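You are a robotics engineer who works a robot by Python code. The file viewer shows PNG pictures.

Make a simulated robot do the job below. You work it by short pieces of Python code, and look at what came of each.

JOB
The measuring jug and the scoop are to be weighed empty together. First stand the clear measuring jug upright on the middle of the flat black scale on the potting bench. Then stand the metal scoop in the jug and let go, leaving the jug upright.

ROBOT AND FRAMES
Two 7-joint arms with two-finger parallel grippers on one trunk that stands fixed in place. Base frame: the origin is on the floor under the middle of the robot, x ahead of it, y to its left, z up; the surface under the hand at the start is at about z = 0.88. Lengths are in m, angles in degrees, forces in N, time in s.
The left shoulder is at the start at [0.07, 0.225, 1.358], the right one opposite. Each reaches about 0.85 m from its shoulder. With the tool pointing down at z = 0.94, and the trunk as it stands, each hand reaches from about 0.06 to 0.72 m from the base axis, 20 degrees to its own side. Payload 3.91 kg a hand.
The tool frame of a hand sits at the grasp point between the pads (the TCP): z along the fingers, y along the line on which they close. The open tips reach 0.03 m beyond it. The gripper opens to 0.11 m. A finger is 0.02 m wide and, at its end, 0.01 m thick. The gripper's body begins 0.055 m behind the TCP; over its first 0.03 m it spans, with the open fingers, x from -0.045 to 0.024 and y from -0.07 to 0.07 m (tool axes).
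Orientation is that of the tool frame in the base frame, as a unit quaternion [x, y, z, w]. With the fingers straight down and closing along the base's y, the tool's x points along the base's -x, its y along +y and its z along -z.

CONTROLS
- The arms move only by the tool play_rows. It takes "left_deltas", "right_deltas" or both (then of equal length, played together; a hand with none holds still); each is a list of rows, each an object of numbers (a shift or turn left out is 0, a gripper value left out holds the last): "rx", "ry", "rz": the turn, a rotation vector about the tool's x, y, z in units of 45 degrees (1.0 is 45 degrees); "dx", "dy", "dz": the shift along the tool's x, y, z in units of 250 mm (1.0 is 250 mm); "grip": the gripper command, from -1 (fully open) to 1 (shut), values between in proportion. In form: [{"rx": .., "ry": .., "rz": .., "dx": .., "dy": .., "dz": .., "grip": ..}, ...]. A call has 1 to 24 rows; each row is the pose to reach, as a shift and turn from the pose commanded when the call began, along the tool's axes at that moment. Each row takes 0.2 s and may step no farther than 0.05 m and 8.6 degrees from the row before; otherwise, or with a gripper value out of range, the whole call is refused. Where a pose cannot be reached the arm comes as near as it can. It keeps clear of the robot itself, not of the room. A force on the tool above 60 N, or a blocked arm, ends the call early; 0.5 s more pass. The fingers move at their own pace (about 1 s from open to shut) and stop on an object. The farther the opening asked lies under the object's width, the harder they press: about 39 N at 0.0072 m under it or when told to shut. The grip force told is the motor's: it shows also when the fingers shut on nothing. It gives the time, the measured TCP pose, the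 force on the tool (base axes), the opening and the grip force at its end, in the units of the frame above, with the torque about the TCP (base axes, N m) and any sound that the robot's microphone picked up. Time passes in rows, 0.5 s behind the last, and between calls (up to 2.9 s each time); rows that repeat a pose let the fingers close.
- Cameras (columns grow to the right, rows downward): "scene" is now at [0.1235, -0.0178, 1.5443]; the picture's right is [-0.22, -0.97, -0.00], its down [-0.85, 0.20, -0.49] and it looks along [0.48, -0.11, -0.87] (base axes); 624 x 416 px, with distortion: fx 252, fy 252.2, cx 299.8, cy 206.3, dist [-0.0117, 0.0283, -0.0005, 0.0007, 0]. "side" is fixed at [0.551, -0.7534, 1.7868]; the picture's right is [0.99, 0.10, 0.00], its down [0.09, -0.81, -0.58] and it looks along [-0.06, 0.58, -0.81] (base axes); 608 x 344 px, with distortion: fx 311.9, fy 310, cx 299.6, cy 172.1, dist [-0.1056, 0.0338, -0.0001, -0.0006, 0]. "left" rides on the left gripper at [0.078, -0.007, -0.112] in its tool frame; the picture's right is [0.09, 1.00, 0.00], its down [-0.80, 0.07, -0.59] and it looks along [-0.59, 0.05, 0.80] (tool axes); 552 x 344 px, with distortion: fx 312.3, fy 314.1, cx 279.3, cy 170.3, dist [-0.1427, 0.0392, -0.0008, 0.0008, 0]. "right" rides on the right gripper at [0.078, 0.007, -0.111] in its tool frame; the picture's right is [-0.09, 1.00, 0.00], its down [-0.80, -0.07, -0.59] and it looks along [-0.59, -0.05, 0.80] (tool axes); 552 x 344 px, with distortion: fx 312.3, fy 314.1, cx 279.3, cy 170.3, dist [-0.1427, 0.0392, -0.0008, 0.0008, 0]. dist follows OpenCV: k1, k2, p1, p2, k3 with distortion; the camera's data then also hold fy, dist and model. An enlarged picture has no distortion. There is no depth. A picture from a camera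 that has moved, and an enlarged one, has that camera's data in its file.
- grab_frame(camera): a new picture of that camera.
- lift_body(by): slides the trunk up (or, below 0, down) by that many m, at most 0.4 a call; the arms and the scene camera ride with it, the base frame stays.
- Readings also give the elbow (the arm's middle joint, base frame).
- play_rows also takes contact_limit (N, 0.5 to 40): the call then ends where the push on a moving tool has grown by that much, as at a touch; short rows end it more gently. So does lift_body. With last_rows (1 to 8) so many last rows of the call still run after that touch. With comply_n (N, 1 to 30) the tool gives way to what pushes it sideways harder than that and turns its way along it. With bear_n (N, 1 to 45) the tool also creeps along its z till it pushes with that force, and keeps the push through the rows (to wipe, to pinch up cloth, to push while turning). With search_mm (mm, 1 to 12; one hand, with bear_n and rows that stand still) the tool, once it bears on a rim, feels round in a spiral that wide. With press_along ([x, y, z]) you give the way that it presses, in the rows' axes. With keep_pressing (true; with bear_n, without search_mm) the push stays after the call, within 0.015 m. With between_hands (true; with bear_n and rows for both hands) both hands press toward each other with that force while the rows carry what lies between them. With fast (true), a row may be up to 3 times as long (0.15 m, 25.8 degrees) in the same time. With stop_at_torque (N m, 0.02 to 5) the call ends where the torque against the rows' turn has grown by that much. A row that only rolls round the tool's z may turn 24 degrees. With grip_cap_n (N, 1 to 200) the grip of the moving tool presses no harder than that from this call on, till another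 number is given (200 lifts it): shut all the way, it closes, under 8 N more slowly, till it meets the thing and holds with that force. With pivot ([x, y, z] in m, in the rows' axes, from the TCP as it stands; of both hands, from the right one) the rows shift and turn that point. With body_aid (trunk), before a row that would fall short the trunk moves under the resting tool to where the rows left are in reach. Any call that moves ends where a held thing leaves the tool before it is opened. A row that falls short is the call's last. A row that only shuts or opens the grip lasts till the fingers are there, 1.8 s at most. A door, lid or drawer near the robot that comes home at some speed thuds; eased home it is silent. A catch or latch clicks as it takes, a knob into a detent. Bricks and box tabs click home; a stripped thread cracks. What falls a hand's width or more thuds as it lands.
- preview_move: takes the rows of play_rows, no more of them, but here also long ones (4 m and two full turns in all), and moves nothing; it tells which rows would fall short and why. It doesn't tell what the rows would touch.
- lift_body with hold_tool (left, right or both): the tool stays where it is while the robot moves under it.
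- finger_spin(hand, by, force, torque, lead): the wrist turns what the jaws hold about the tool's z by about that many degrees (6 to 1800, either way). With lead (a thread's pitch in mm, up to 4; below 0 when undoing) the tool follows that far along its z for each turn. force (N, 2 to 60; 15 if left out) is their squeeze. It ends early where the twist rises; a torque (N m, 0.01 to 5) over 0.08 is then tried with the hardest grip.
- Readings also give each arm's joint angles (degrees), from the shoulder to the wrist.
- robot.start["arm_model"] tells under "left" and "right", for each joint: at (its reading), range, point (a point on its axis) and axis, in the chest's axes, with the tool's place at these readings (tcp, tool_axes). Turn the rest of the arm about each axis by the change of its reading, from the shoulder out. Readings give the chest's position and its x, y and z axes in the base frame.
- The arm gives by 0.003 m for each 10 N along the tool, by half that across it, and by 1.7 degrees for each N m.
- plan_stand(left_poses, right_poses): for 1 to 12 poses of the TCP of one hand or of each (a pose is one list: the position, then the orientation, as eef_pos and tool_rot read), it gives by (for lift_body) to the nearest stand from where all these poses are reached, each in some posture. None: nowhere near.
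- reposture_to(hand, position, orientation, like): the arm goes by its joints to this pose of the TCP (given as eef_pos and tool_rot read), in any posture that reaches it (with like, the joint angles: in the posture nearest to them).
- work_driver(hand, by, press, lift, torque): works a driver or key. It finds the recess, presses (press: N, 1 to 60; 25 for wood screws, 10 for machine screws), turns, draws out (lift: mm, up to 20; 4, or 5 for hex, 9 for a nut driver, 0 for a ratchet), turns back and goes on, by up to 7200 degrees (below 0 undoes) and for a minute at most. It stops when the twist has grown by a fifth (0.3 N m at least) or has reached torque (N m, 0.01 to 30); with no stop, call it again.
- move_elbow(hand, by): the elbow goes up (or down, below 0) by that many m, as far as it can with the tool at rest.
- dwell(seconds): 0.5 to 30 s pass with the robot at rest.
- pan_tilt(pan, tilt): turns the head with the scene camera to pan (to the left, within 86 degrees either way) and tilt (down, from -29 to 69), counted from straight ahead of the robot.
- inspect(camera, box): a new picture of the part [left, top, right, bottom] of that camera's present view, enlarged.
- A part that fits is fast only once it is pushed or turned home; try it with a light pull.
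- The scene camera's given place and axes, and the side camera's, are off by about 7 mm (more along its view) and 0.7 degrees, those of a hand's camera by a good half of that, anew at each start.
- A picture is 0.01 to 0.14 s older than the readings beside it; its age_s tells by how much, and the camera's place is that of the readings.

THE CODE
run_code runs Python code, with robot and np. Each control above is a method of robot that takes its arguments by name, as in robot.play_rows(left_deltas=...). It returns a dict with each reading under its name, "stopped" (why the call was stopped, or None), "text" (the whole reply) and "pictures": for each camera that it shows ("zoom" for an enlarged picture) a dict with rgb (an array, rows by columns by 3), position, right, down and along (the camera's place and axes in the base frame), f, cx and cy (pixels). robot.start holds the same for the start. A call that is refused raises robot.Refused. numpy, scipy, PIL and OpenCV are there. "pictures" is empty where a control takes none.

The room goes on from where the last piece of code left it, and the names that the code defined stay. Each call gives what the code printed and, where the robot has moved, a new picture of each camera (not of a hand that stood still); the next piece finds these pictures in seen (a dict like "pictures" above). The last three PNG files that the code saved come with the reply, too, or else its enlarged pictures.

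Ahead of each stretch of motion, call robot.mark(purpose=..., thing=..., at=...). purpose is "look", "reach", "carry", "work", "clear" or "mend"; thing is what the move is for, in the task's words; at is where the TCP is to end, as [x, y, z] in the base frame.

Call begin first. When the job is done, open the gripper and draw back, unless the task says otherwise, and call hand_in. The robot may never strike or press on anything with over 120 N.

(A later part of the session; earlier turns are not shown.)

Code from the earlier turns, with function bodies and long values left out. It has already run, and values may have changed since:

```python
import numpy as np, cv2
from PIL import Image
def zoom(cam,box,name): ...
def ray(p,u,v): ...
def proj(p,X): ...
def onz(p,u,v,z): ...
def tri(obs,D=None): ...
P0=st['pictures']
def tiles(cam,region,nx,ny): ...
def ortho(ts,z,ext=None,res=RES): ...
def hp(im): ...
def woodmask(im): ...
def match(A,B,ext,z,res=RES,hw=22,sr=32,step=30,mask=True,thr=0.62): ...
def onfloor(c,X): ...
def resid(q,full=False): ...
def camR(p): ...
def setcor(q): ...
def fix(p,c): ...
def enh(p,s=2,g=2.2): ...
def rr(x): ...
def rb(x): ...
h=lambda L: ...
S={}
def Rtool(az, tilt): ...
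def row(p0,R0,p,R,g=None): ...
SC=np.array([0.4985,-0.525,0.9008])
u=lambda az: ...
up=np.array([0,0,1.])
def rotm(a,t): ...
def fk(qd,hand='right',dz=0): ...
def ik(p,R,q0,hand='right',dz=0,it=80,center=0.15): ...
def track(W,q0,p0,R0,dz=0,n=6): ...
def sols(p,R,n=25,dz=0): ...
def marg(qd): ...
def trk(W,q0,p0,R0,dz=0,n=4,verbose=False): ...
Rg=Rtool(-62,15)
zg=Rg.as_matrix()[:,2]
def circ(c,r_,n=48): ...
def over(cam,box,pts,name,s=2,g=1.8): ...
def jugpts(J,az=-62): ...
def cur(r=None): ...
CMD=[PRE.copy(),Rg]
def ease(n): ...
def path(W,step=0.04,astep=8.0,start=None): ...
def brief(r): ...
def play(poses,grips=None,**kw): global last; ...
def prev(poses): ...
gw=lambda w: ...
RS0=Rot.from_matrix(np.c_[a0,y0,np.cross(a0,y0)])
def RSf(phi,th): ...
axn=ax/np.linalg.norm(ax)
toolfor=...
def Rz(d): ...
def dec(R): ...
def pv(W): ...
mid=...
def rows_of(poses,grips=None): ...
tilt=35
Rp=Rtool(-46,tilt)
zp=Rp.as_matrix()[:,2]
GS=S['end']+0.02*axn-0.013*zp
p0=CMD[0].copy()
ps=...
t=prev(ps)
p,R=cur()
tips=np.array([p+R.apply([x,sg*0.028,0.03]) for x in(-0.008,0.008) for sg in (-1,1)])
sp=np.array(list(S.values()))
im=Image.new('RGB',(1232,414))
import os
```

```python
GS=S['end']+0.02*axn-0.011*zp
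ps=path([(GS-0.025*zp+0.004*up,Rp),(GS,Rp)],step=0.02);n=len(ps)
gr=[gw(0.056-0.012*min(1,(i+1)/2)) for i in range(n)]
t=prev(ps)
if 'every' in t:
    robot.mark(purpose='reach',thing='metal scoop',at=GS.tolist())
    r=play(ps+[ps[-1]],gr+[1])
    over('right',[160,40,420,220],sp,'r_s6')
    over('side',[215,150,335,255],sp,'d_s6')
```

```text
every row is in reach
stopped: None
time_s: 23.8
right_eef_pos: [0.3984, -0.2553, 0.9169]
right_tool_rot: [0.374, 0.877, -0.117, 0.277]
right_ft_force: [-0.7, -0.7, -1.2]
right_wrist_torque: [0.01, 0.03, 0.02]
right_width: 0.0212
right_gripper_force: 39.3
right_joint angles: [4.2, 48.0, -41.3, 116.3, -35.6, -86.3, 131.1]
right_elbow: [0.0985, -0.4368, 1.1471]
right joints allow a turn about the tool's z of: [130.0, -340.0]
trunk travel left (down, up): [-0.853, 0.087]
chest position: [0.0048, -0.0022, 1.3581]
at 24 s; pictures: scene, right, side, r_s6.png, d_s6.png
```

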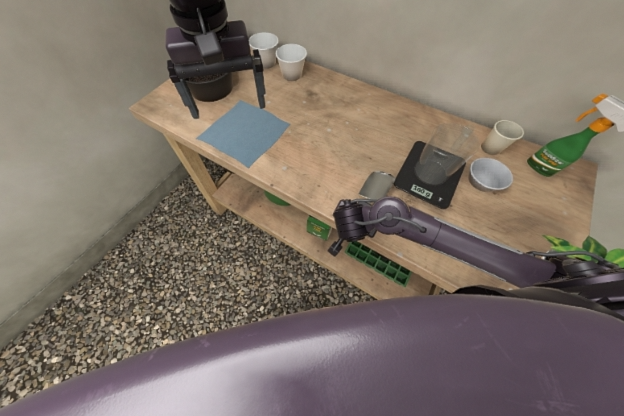

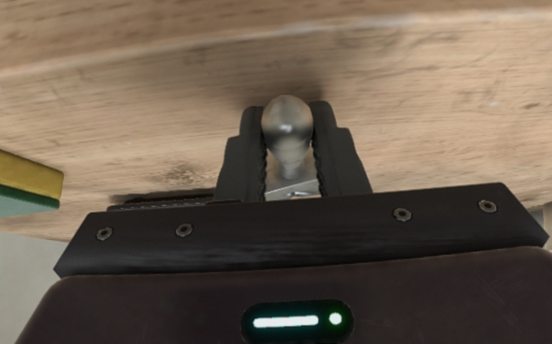

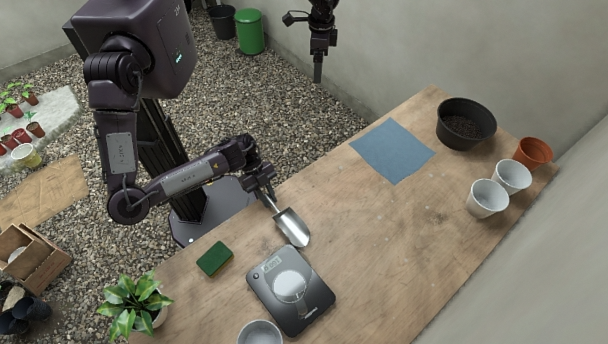

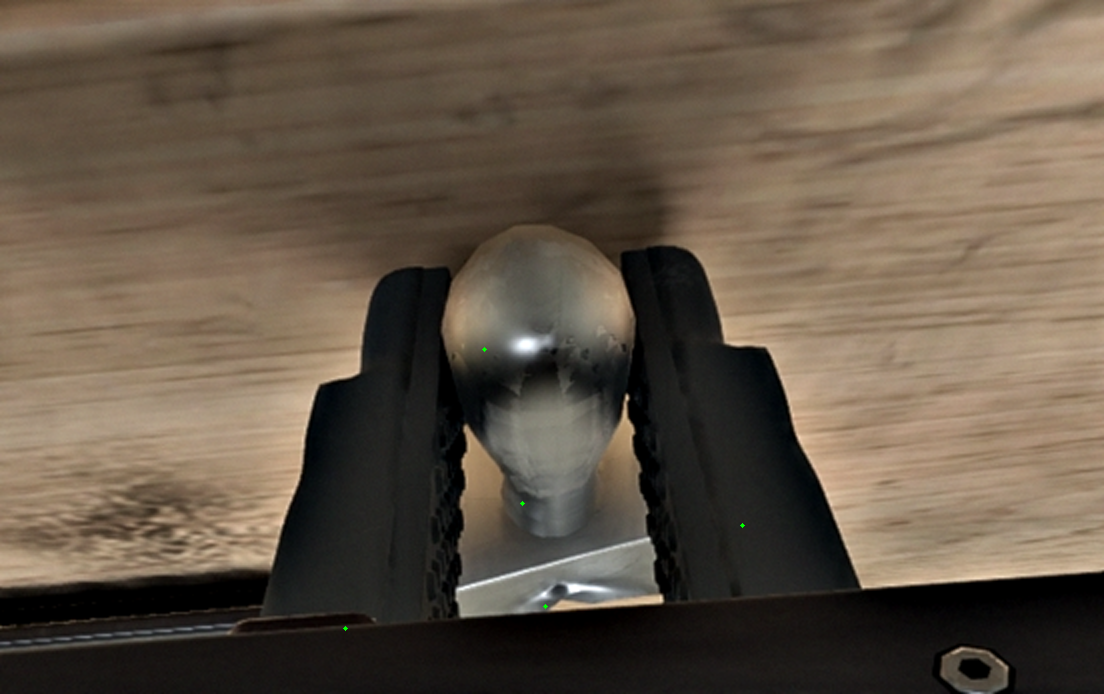

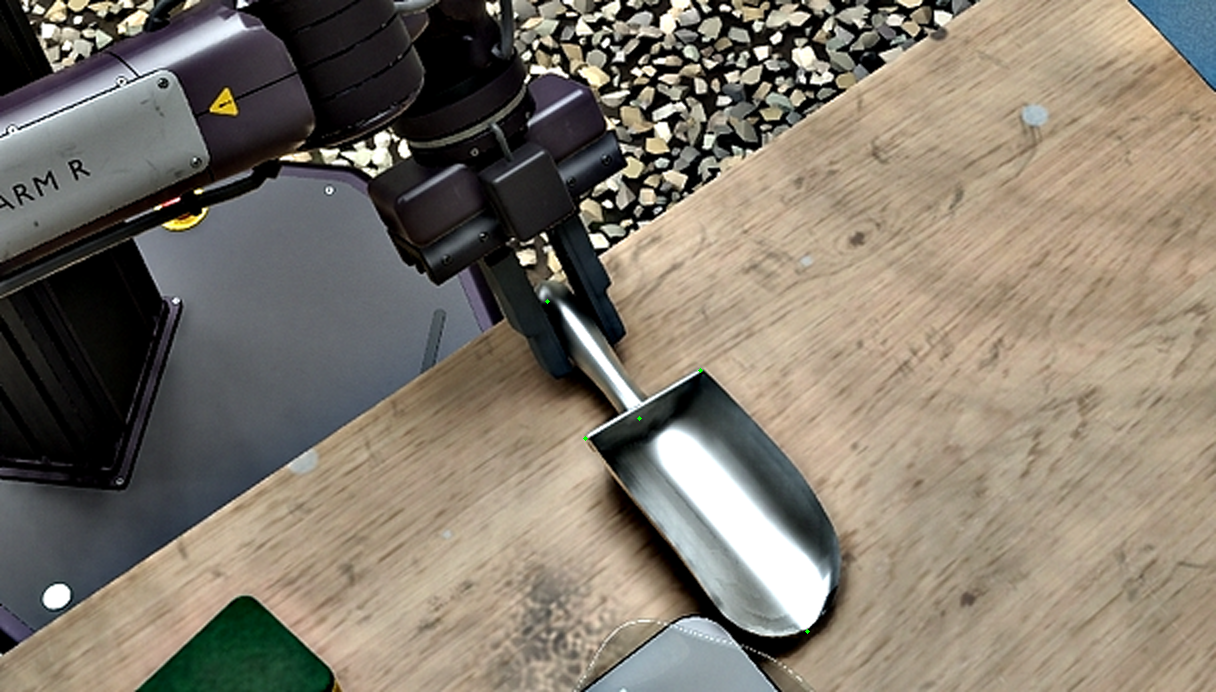

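```python
phi=-42
loc=[RS0.inv().apply(S[k]-S['tip']) for k in S]
for a_,hw_,hh in((-0.131,0.035,0.027),(-0.08,0.035,0.027),(-0.035,0.034,0.022),(-0.012,0.027,0.008)):
    for t_ in np.linspace(-90,90,7): loc.append([a_,hw_*np.sin(np.radians(t_)),hh-(hh+0.005)*np.cos(np.radians(t_))])
loc=np.array(loc)
SPT=Rp.inv().apply(S['tip']+RS0.apply(loc)-GS)
def clear(p_,R_):
    X=p_+R_.apply(SPT)-SC;dr=np.maximum(np.linalg.norm(X[:,:2],axis=1)-0.07,0);dz=np.maximum(X[:,2]-0.146,0)
    return np.hypot(dr,dz).min(),X[:,2].min()+SC[2]
A=toolfor(SC+0.172*up+0.014*u(phi),RSf(phi,6));B=toolfor(SC+0.004*up+0.008*u(phi),RSf(phi,11))
az,ti,ro=dec(A[1])
mid=lambda a_,s1,s2:Rtool(a_,tilt+(ti-tilt)*s1)*Rz(ro*s2)
L1=[(GS+[0.002,0.002,0.04],Rp),(np.array([0.44,-0.26,1.03]),mid(-39,0.3,0.06))]
L2=[([0.50,-0.295,1.125],mid(-28,0.55,0.3)),([0.53,-0.345,1.195],mid(-25,0.75,0.5)),([0.515,-0.42,1.25],mid(-32,0.9,0.75)),A]
ps1=path(L1,step=0.032);ps2=path(L2,step=0.035,astep=8.3,start=L1[-1])
print(len(ps1),len(ps2))
print([np.round(clear(*x),3).tolist() for x in ps1+ps2])
print(pv((ps1+ps2)[::2]+[A,B]))
```

```text
5 24
[[0.052, 0.898], [0.056, 0.932], [0.071, 0.964], [0.091, 0.992], [0.101, 1.004], [0.106, 1.007], [0.117, 1.015], [0.13, 1.025], [0.144, 1.039], [0.151, 1.053], [0.157, 1.066], [0.164, 1.078], [0.169, 1.086], [0.169, 1.091], [0.169, 1.096], [0.172, 1.099], [0.174, 1.101], [0.169, 1.099], [0.159, 1.096], [0.15, 1.094], [0.142, 1.092], [0.125, 1.09], [0.098, 1.085], [0.066, 1.081], [0.035, 1.077], [0.027, 1.074], [0.026, 1.073], [0.026, 1.073], [0.026, 1.073]]
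every row is in reach
at 24 s; pictures: scene, side
```

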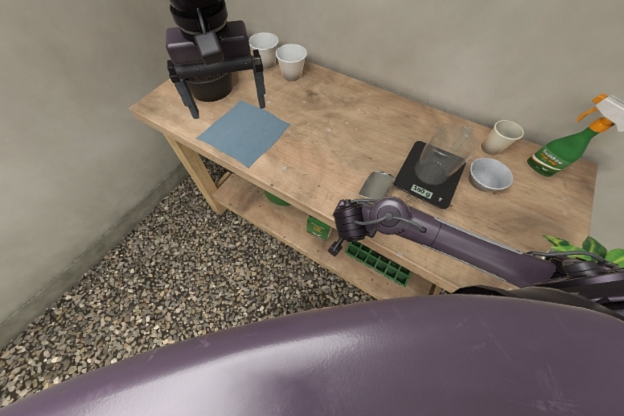

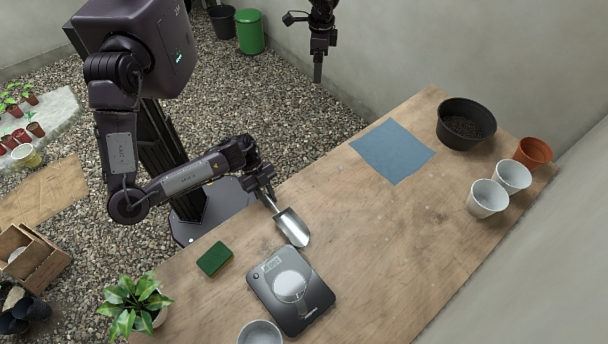

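```python
ps1=path(L1,step=0.026)
robot.mark(purpose='carry',thing='metal scoop',at=B[0].tolist())
r=play(ps1)
p,R=cur()
over('side',[215,130,375,255],p+R.apply(SPT),'d_s7')
```

```text
stopped: None
time_s: 25.6
right_eef_pos: [0.4409, -0.2596, 1.028]
right_tool_rot: [0.229, 0.903, -0.154, 0.33]
right_ft_force: [0.4, 0.1, -0.7]
right_wrist_torque: [0.03, 0.07, -0.01]
right_width: 0.0212
right_gripper_force: 39.3
right_joint angles: [0.3, 38.7, -20.4, 126.0, -47.3, -95.3, 106.1]
right_elbow: [0.0899, -0.41, 1.12]
right joints allow a turn about the tool's z of: [130.0, -70.0]
trunk travel left (down, up): [-0.853, 0.087]
chest position: [0.0049, -0.0021, 1.3584]
at 26 s; pictures: scene, right, side, d_s7.png
```

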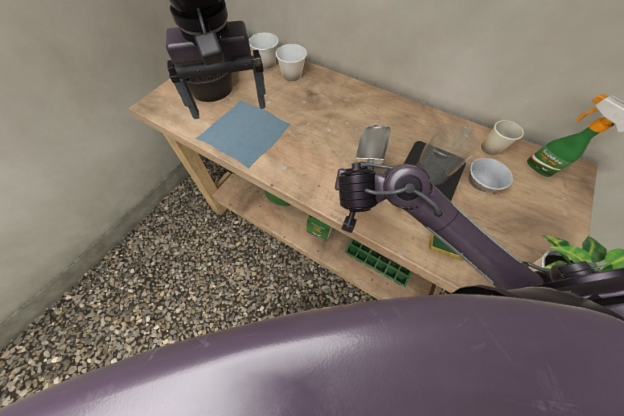

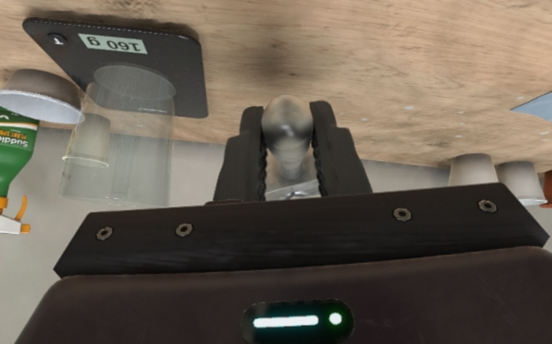

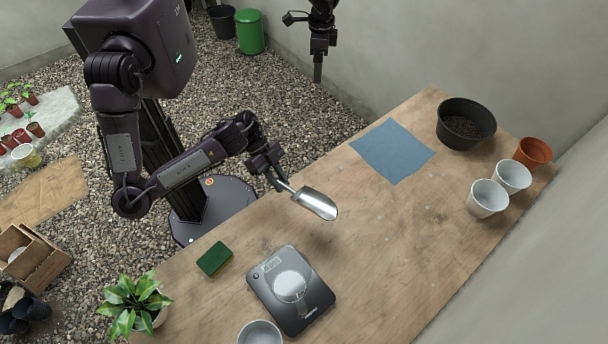

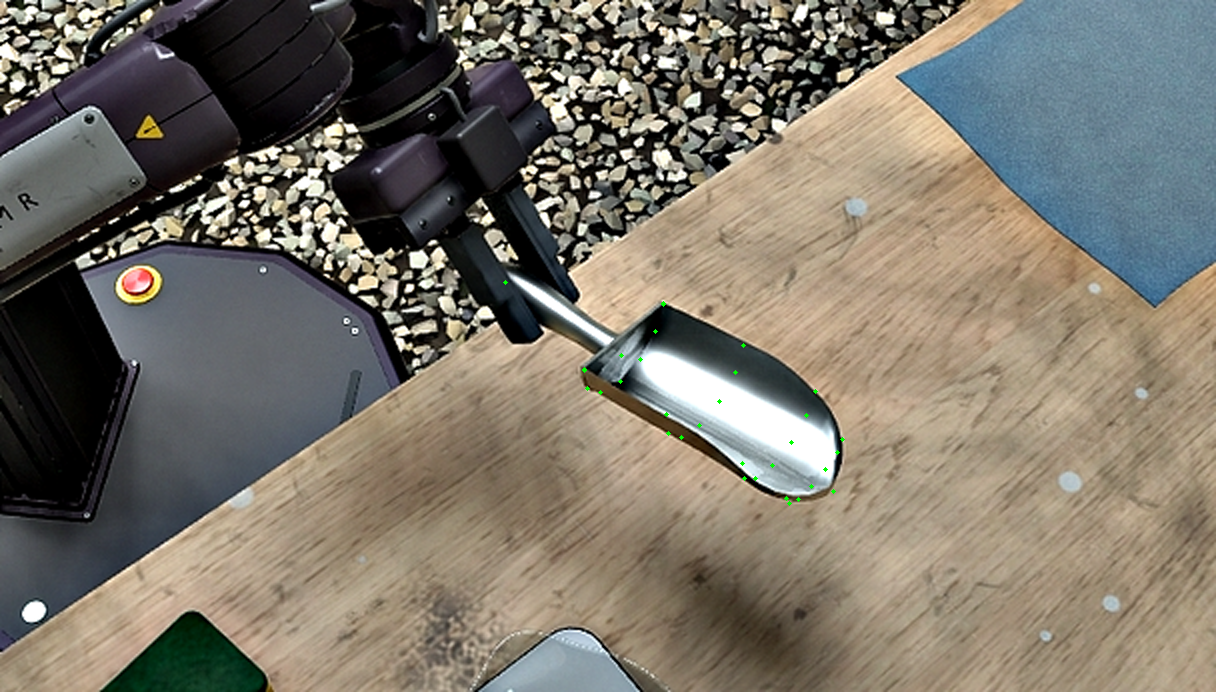

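```python
ps2=path(L2,step=0.035,astep=8.3)
t=pv(ps2);print(len(ps2),t)
if 'every' in t:
    robot.mark(purpose='carry',thing='metal scoop',at=B[0].tolist())
    r=play(ps2)
    p,R=cur()
    pts=np.vstack([p+R.apply(SPT),jugpts(SC)])
    over('side',[205,130,375,344],pts,'d_s8')
    over('scene',[385,100,560,230],pts,'s_s8')
```

```text
24 every row is in reach
stopped: None
time_s: 31.0
right_eef_pos: [0.4751, -0.4997, 1.2626]
right_tool_rot: [0.772, -0.385, 0.458, 0.213]
right_ft_force: [-0.6, -0.6, -1.5]
right_wrist_torque: [0.05, 0.05, 0.01]
right_width: 0.0212
right_gripper_force: 39.2
right_joint angles: [17.6, 23.4, 32.0, 124.6, -66.5, -97.8, -97.3]
right_elbow: [0.169, -0.3556, 1.1036]
right joints allow a turn about the tool's z of: [350.0, -80.0]
trunk travel left (down, up): [-0.853, 0.087]
chest position: [0.005, -0.0027, 1.3573]
at 31 s; pictures: scene, right, side, d_s8.png, s_s8.png
```

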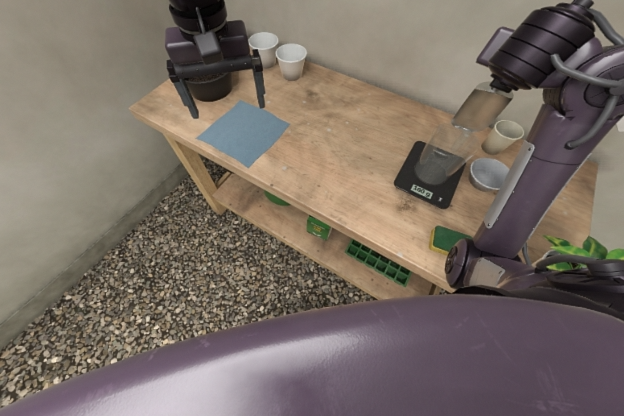

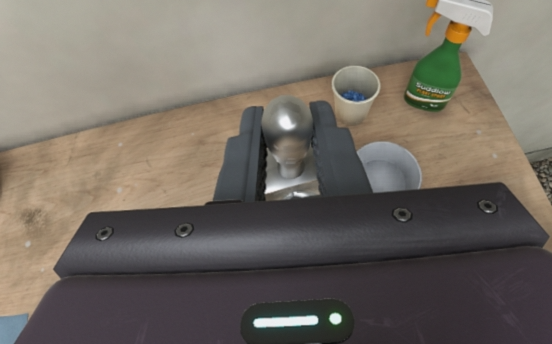

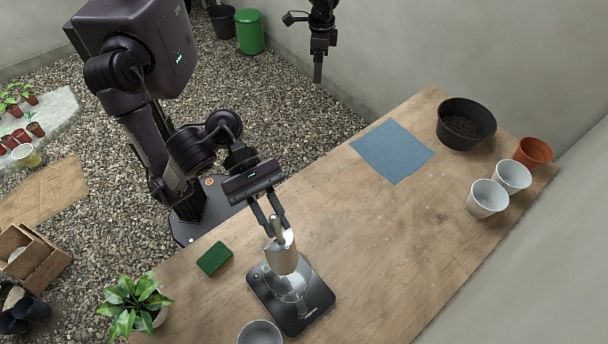

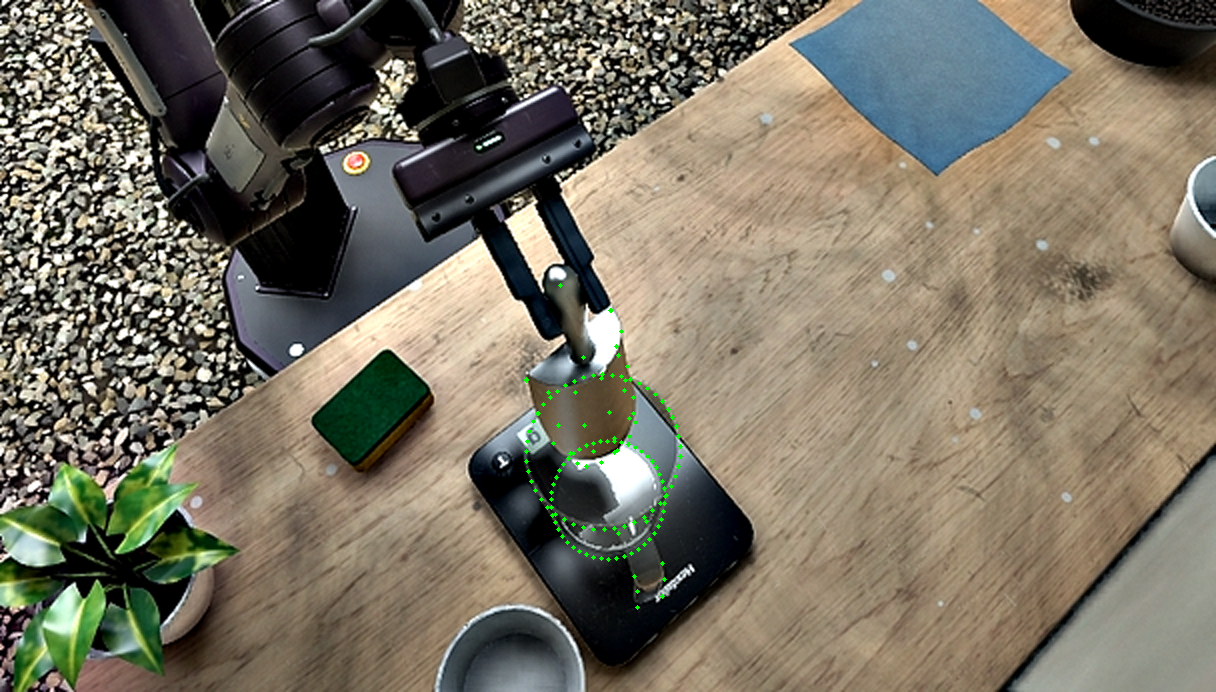

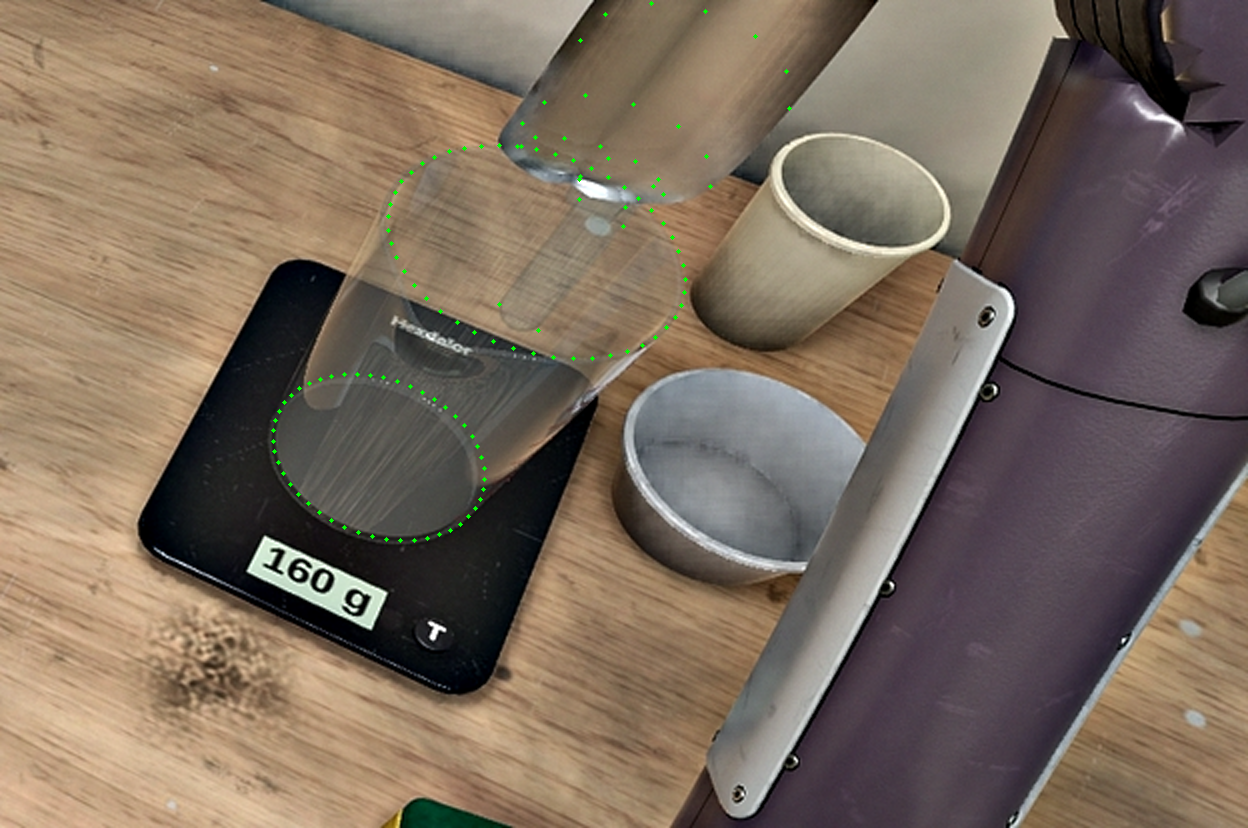

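```python
def wallclear(p_,R_):
    X=p_+R_.apply(SPT)-SC;m=X[:,2]<0.147
    return (0.0475+0.0095*X[m,2]/0.144-np.linalg.norm(X[m,:2],axis=1)).min() if m.any() else 1
def handpts(w):
    f=[[x,sg*(w/2+t_),z] for x in(-0.01,0.01) for sg in(-1,1) for t_ in(0,0.015) for z in np.linspace(-0.055,0.03,8)]
    b=[[x,y,z] for x in(-0.045,0.024) for y in np.linspace(-0.07,0.07,9) for z in(-0.055,-0.085)]
    return np.array(f+b)
def handclear(p_,R_,w):
    X=p_+R_.apply(handpts(w))-SC;dr=np.maximum(np.linalg.norm(X[:,:2],axis=1)-0.072,0);dz=np.maximum(X[:,2]-0.145,0)
    return np.hypot(dr,dz).min()
B1=toolfor(SC+0.022*up+0.013*u(phi),RSf(phi,9));B=toolfor(SC+0.003*up+0.012*u(phi),RSf(phi,11.5))
ps=path([B1],step=0.022)
print([round(wallclear(*x),4) for x in ps+[B]],handclear(*B,0.021),handclear(*B,0.06),handclear(*B,0.11))
t=pv(ps+[B]);print(t)
if 'every' in t:
    robot.mark(purpose='carry',thing='metal scoop',at=B[0].tolist())
    r=play(ps)
    p,R=cur()
    pts=np.vstack([p+R.apply(SPT[:5]),jugpts(SC)[::2]])
    over('side',[235,205,345,320],pts,'d_s9')
    over('scene',[385,105,515,215],pts,'s_s9')
```

```text
[1, 1, np.float64(0.0429), np.float64(0.0287), np.float64(0.0196), np.float64(0.0181), np.float64(0.013), np.float64(0.0116), np.float64(0.0106), np.float64(0.0079), np.float64(0.0019)] 0.021399333695583583 0.0205366774808933 0.02009428967848817
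every row is in reach
stopped: None
time_s: 34.1
right_eef_pos: [0.4659, -0.4903, 1.1109]
right_tool_rot: [0.76, -0.381, 0.48, 0.218]
right_ft_force: [0.2, -0.4, -1.3]
right_wrist_torque: [0.04, 0.05, 0.01]
right_width: 0.0212
right_gripper_force: 39.1
right_joint angles: [-24.5, 82.9, 6.1, 122.1, -37.0, -75.5, -41.9]
right_elbow: [0.0728, -0.5235, 1.3159]
right joints allow a turn about the tool's z of: [360.0, -140.0]
trunk travel left (down, up): [-0.853, 0.087]
chest position: [0.0052, -0.0033, 1.3572]
at 34 s; pictures: scene, right, side, d_s9.png, s_s9.png
```

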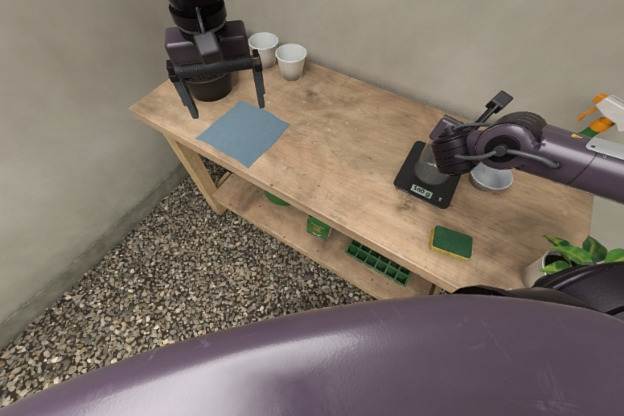

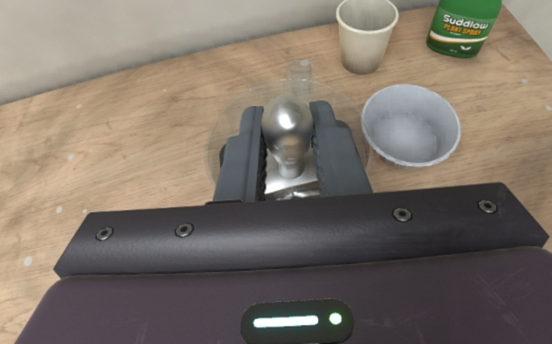

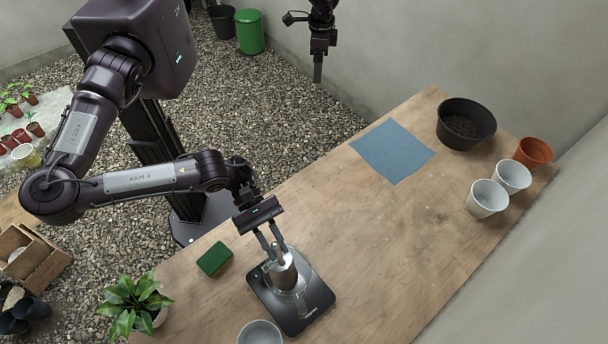

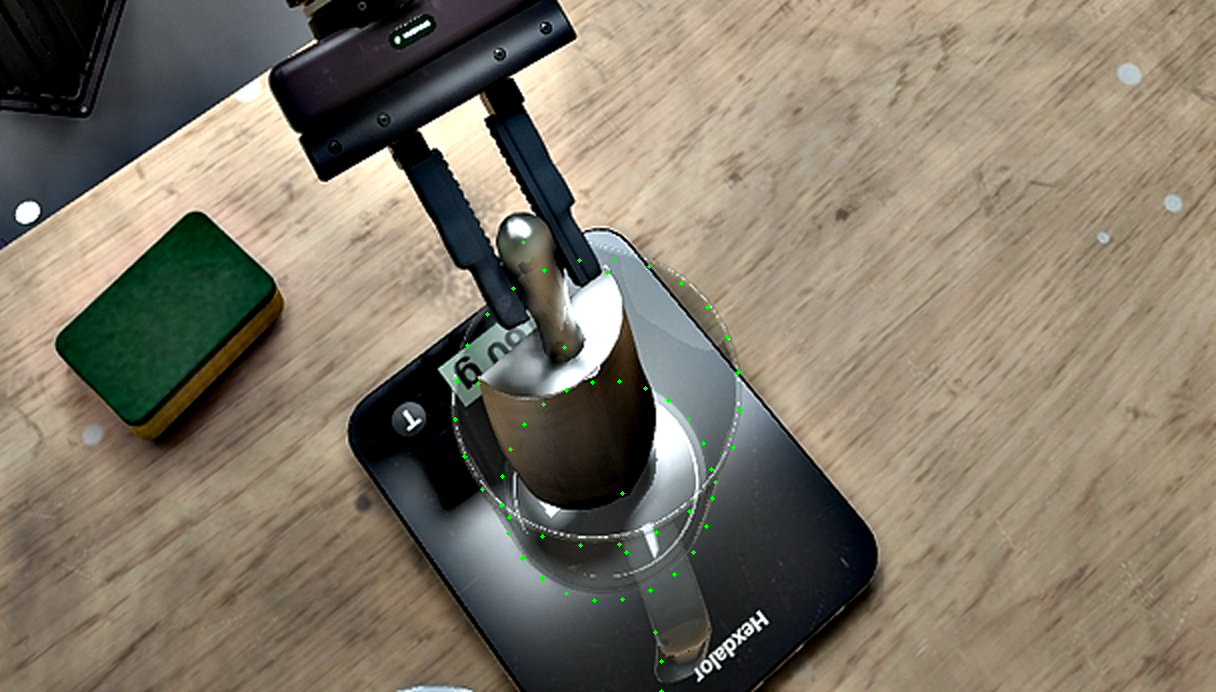

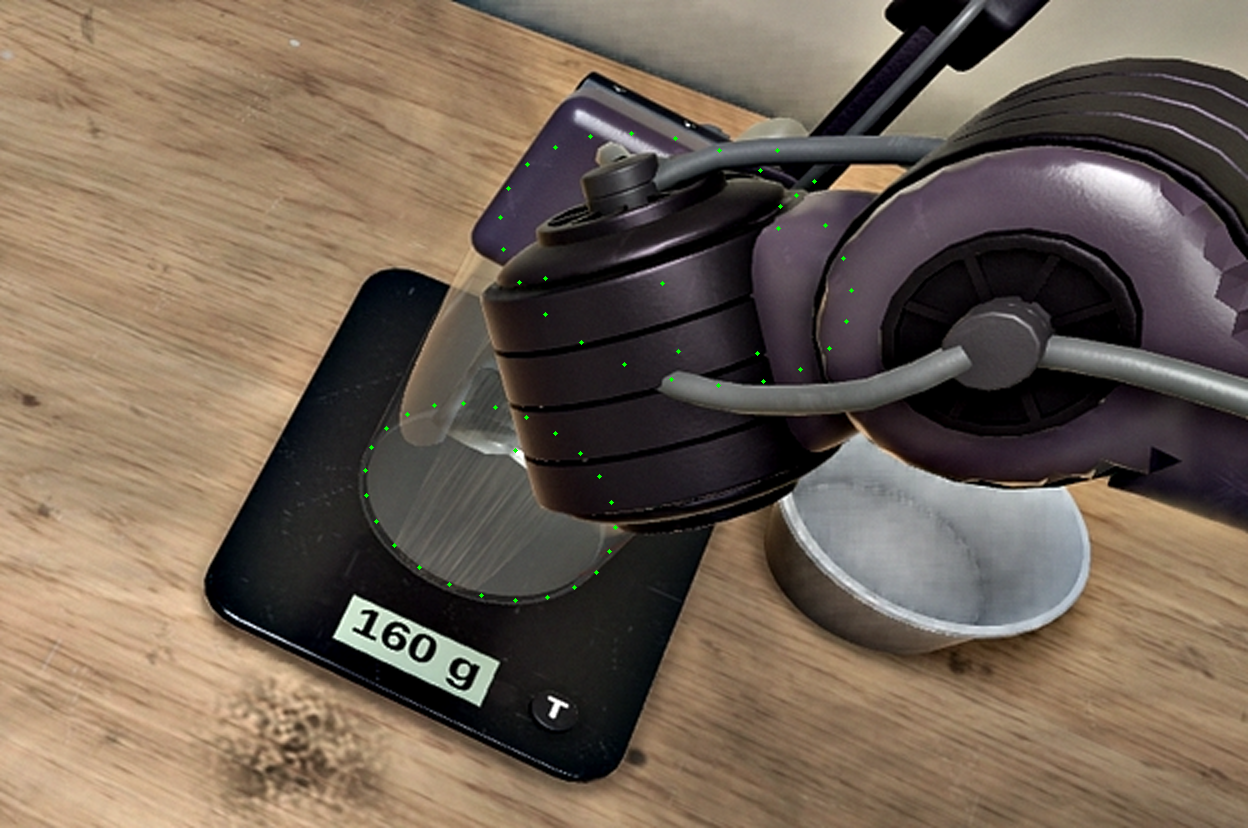

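```python
ps=[toolfor(SC+z*up+o*u(phi),RSf(phi,th)) for z,o,th in((0.018,0.0125,10),(0.013,0.012,11),(0.009,0.0115,11.7),(0.006,0.011,12),(0.004,0.011,12),(0.0025,0.011,12),(0.001,0.011,12),(-0.0005,0.011,12),(-0.002,0.011,12))]
robot.mark(purpose='carry',thing='metal scoop',at=ps[5][0].tolist())
r=play(ps,contact_limit=2.5)
p,R=cur();print('tip',p+R.apply(SPT[2])-SC)
pts=np.vstack([p+R.apply(SPT[:5]),jugpts(SC)[::2]])
over('side',[235,205,345,320],pts,'d_s10')
pc=over('scene',[385,105,515,215],[],'s_s10',s=1)
```

```text
stopped: stopped in row 7 (right hand): the force on the tool changed by as much as was asked; the commanded pose now lies on the row's line, as far along as the tool got
time_s: 36.1
right_eef_pos: [0.4583, -0.4844, 1.0911]
right_tool_rot: [0.745, -0.376, 0.503, 0.223]
right_ft_force: [0.2, -0.1, 0.0]
right_wrist_torque: [-0.06, -0.05, 0.03]
right_width: 0.0212
right_gripper_force: 39.1
right_joint angles: [-31.7, 91.7, -2.9, 122.9, -3.4, -78.3, -56.4]
right_elbow: [0.0933, -0.5259, 1.3519]
right joints allow a turn about the tool's z of: [240.0, -220.0]
trunk travel left (down, up): [-0.853, 0.087]
chest position: [0.0053, -0.0035, 1.357]
stopped in row 7 (right hand): the force on the tool changed by as much as was asked; the commanded pose now lies on the row's line, as far along as the tool got
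tip [ 0.009  -0.0075  0.0051]
at 36 s; pictures: scene, right, side, d_s10.png, s_s10.png
```

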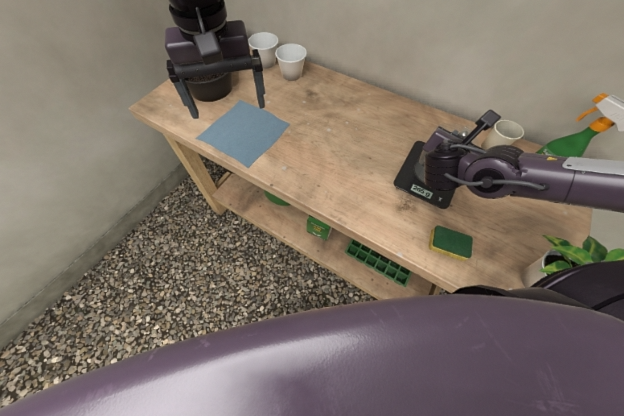

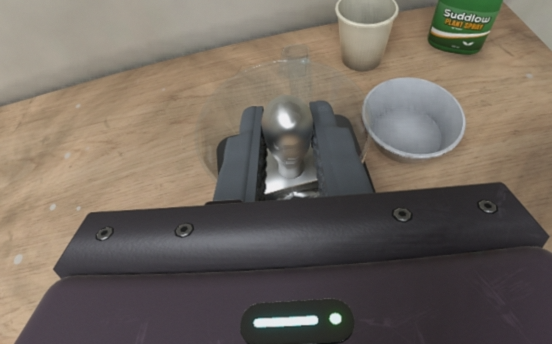

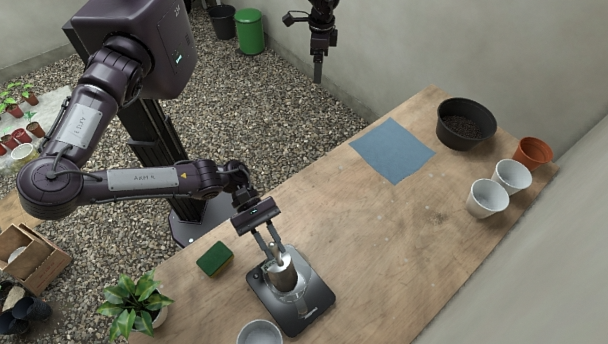

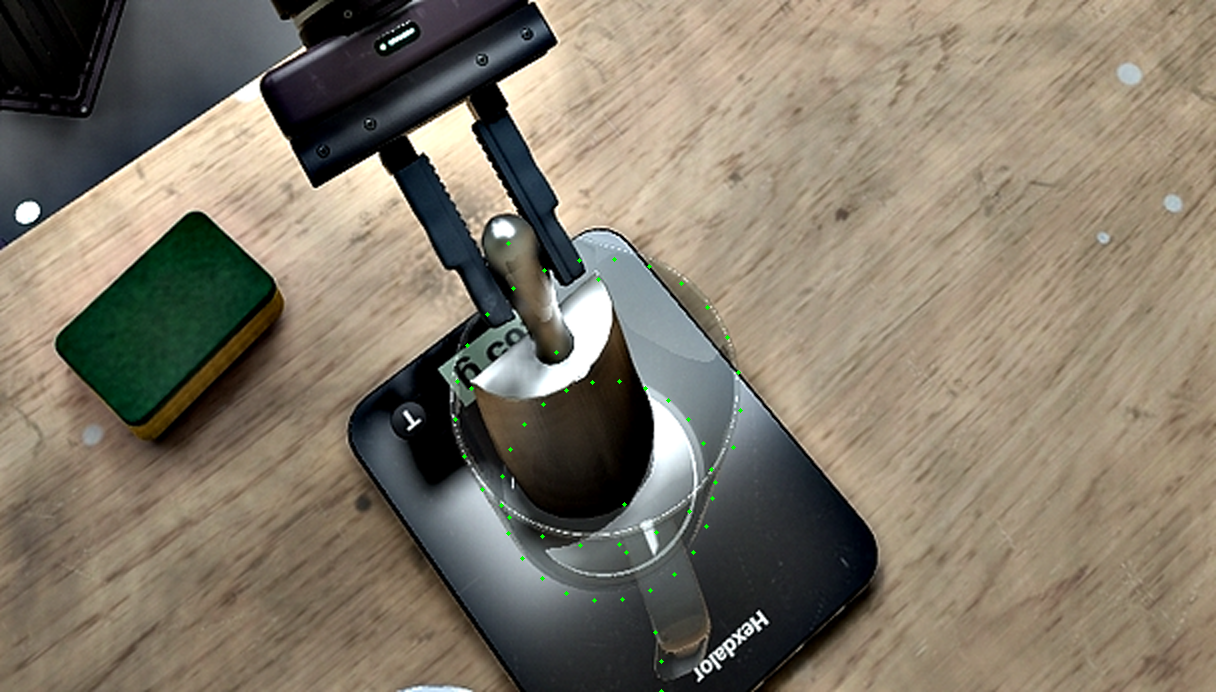

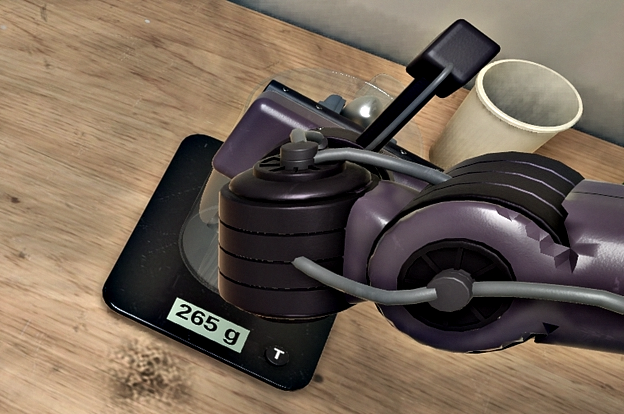

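```python
robot.mark(purpose='clear',thing='metal scoop',at=CMD[0].tolist())
r=play([tuple(CMD)]*3,[gw(0.026),gw(0.034),-1])
pc=over('side',[235,205,345,320],jugpts(SC)[::2],'d_s11')
pc=over('scene',[385,105,515,215],[],'s_s11',s=1)
p0,R0=CMD
for W in ([(p0+R0.apply([0,0,-0.035])+0.025*up,R0),(p0+R0.apply([0,0,-0.05])+0.12*up,R0)],
          [(p0+R0.apply([0,0,-0.03])+0.035*up,R0),(p0+[-0.04,0.03,0.14],Rz(15)*R0)]):
    print(pv(path(W,step=0.03)))
```

```text
stopped: None
time_s: 39.1
right_eef_pos: [0.4586, -0.4841, 1.0911]
right_tool_rot: [0.744, -0.376, 0.504, 0.225]
right_ft_force: [0.6, 0.1, 0.2]
right_mean force: [-0.1, -0.11, 0.07]
right_wrist_torque: [0.03, 0.01, -0.02]
right_width: 0.1095
right_gripper_force: 0.2
right_joint angles: [-35.1, 91.8, -0.1, 122.8, -1.2, -78.4, -58.2]
right_elbow: [0.0923, -0.5241, 1.354]
right joints allow a turn about the tool's z of: [240.0, -220.0]
trunk travel left (down, up): [-0.853, 0.087]
chest position: [0.005, -0.0032, 1.357]
every row is in reach
every row is in reach
at 39 s; pictures: scene, right, side, d_s11.png, s_s11.png
```

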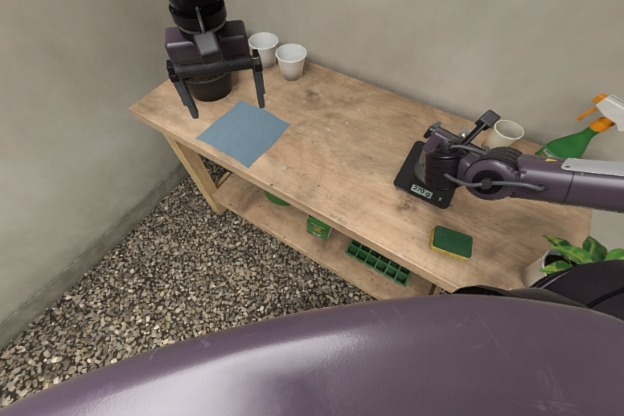

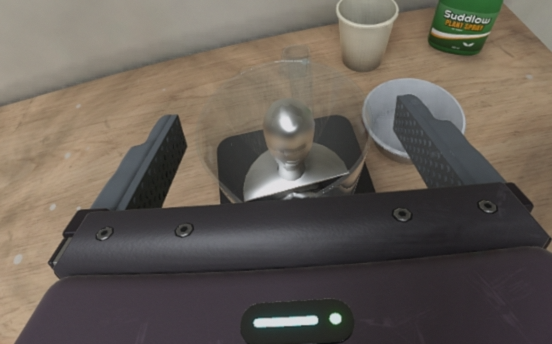

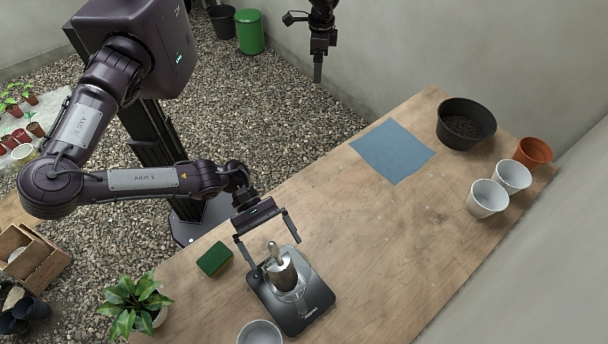

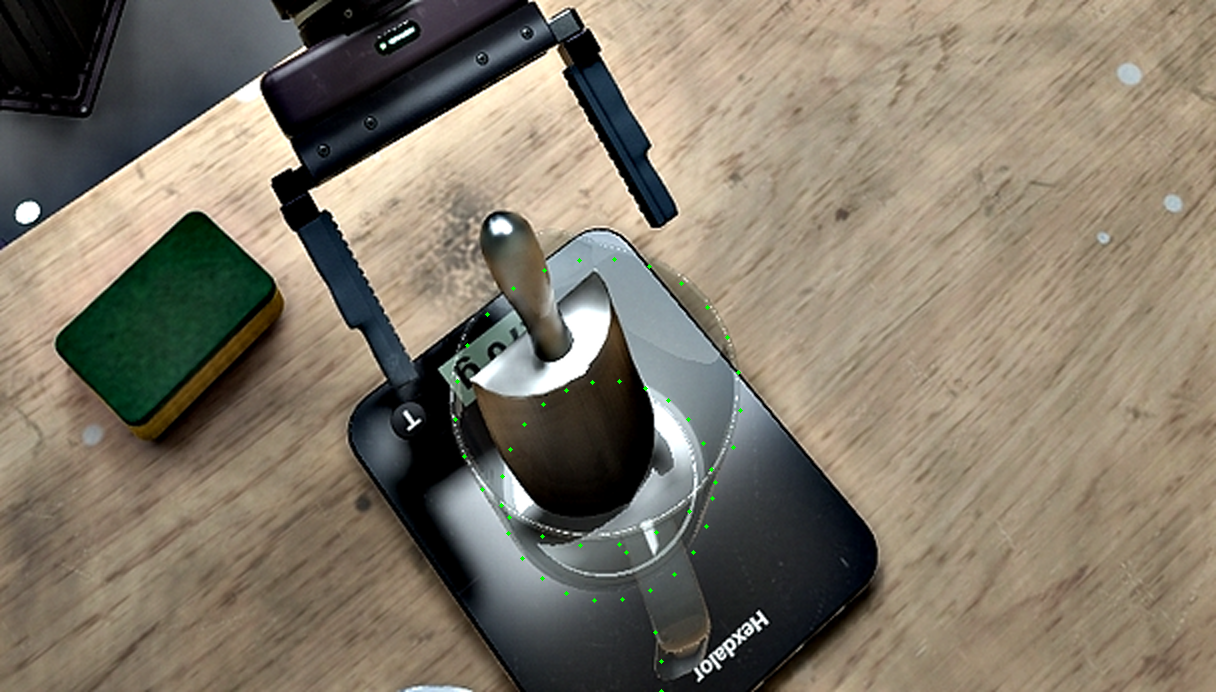

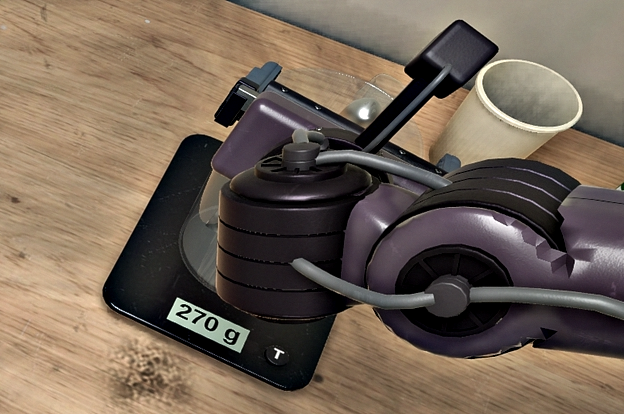

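```python
W=[(p0+R0.apply([0,0,-0.03])+0.035*up,R0),(p0+[-0.025,0.055,0.15],Rz(18)*R0)]
ps=path(W,step=0.03);t=pv(ps);print(t)
if 'every' not in t:
    W=[(p0+R0.apply([0,0,-0.03])+0.035*up,R0),(p0+[-0.04,0.03,0.14],Rz(15)*R0)];ps=path(W,step=0.03)
robot.mark(purpose='clear',thing='metal scoop',at=W[-1][0].tolist())
r=play(ps)
pc=over('side',[235,205,345,340],jugpts(SC)[::2],'d_s12',g=1.2)
pc=over('scene',[385,105,515,215],[],'s_s12',g=1.2)
a=robot.grab_frame(camera='side')['pictures']['side']['rgb']
Image.fromarray(np.clip(abs(a.astype(int)-P0['side']['rgb'])*3,0,255).astype(np.uint8)).save('diff.png')
```

```text
every row is in reach
stopped: None
time_s: 42.9
right_eef_pos: [0.4314, -0.4311, 1.2389]
right_tool_rot: [0.794, -0.257, 0.531, 0.143]
right_ft_force: [0.6, 0.2, 0.1]
right_wrist_torque: [-0.03, 0.02, 0.03]
right_width: 0.1095
right_gripper_force: 0.0
right_joint angles: [-46.6, 70.9, 58.8, 143.4, -69.9, -60.0, -37.8]
right_elbow: [0.0199, -0.5139, 1.2939]
right joints allow a turn about the tool's z of: [280.0, -140.0]
trunk travel left (down, up): [-0.853, 0.087]
chest position: [0.004, -0.0017, 1.3569]
at 43 s; pictures: scene, right, side, d_s12.png, s_s12.png, diff.png
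```

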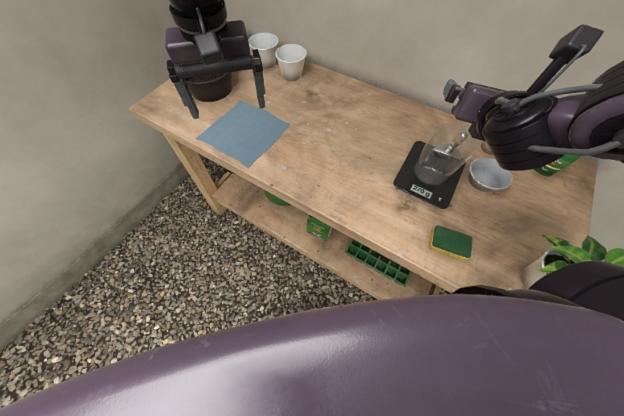

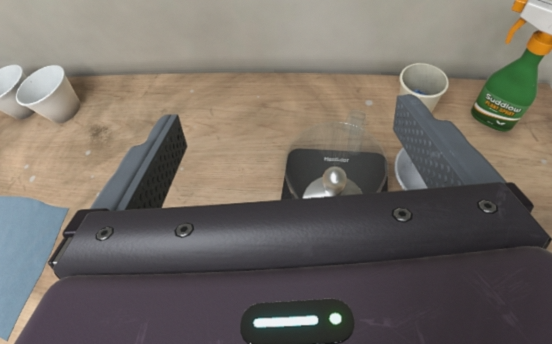

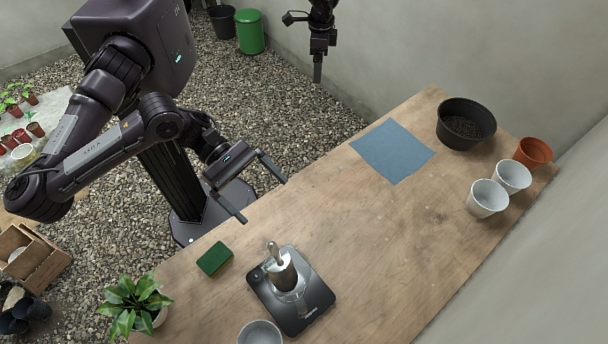

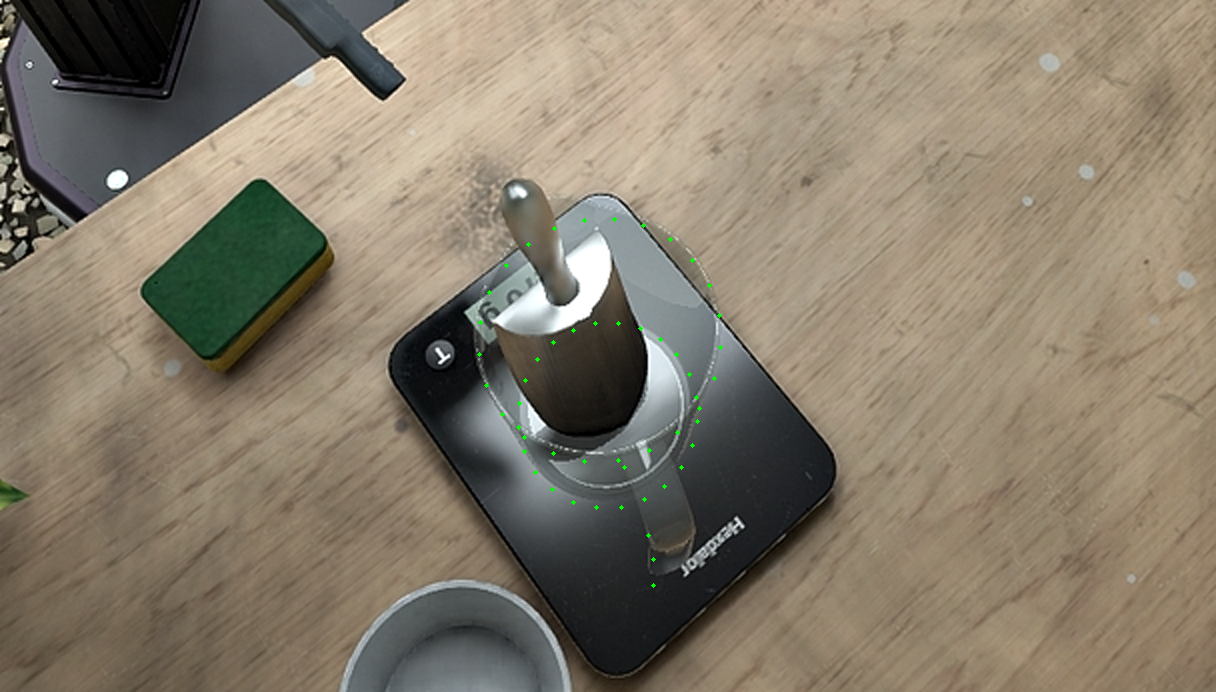

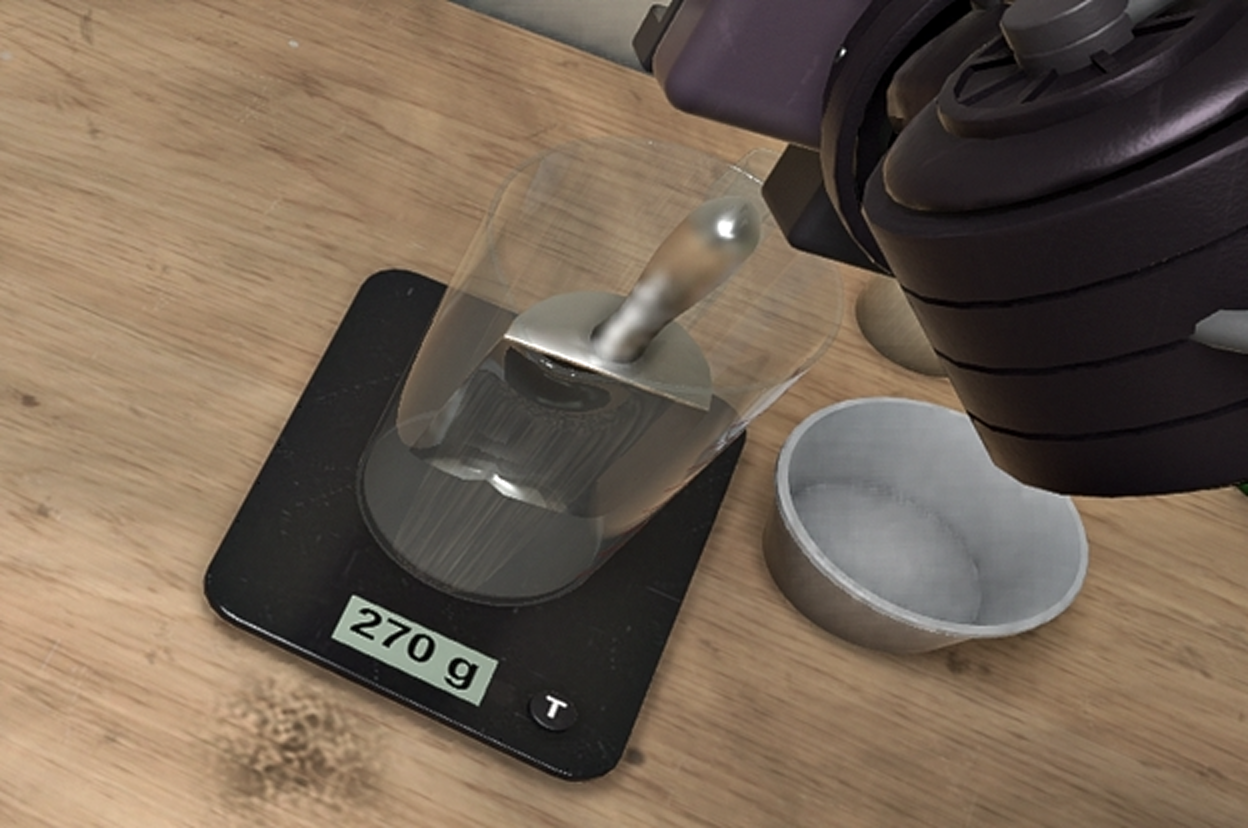

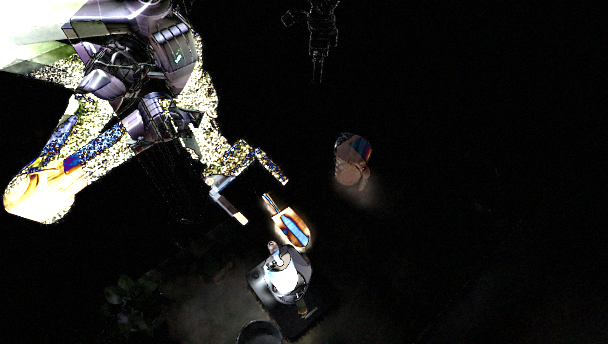

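Request:
hand_in()

```text
Handed in.
```

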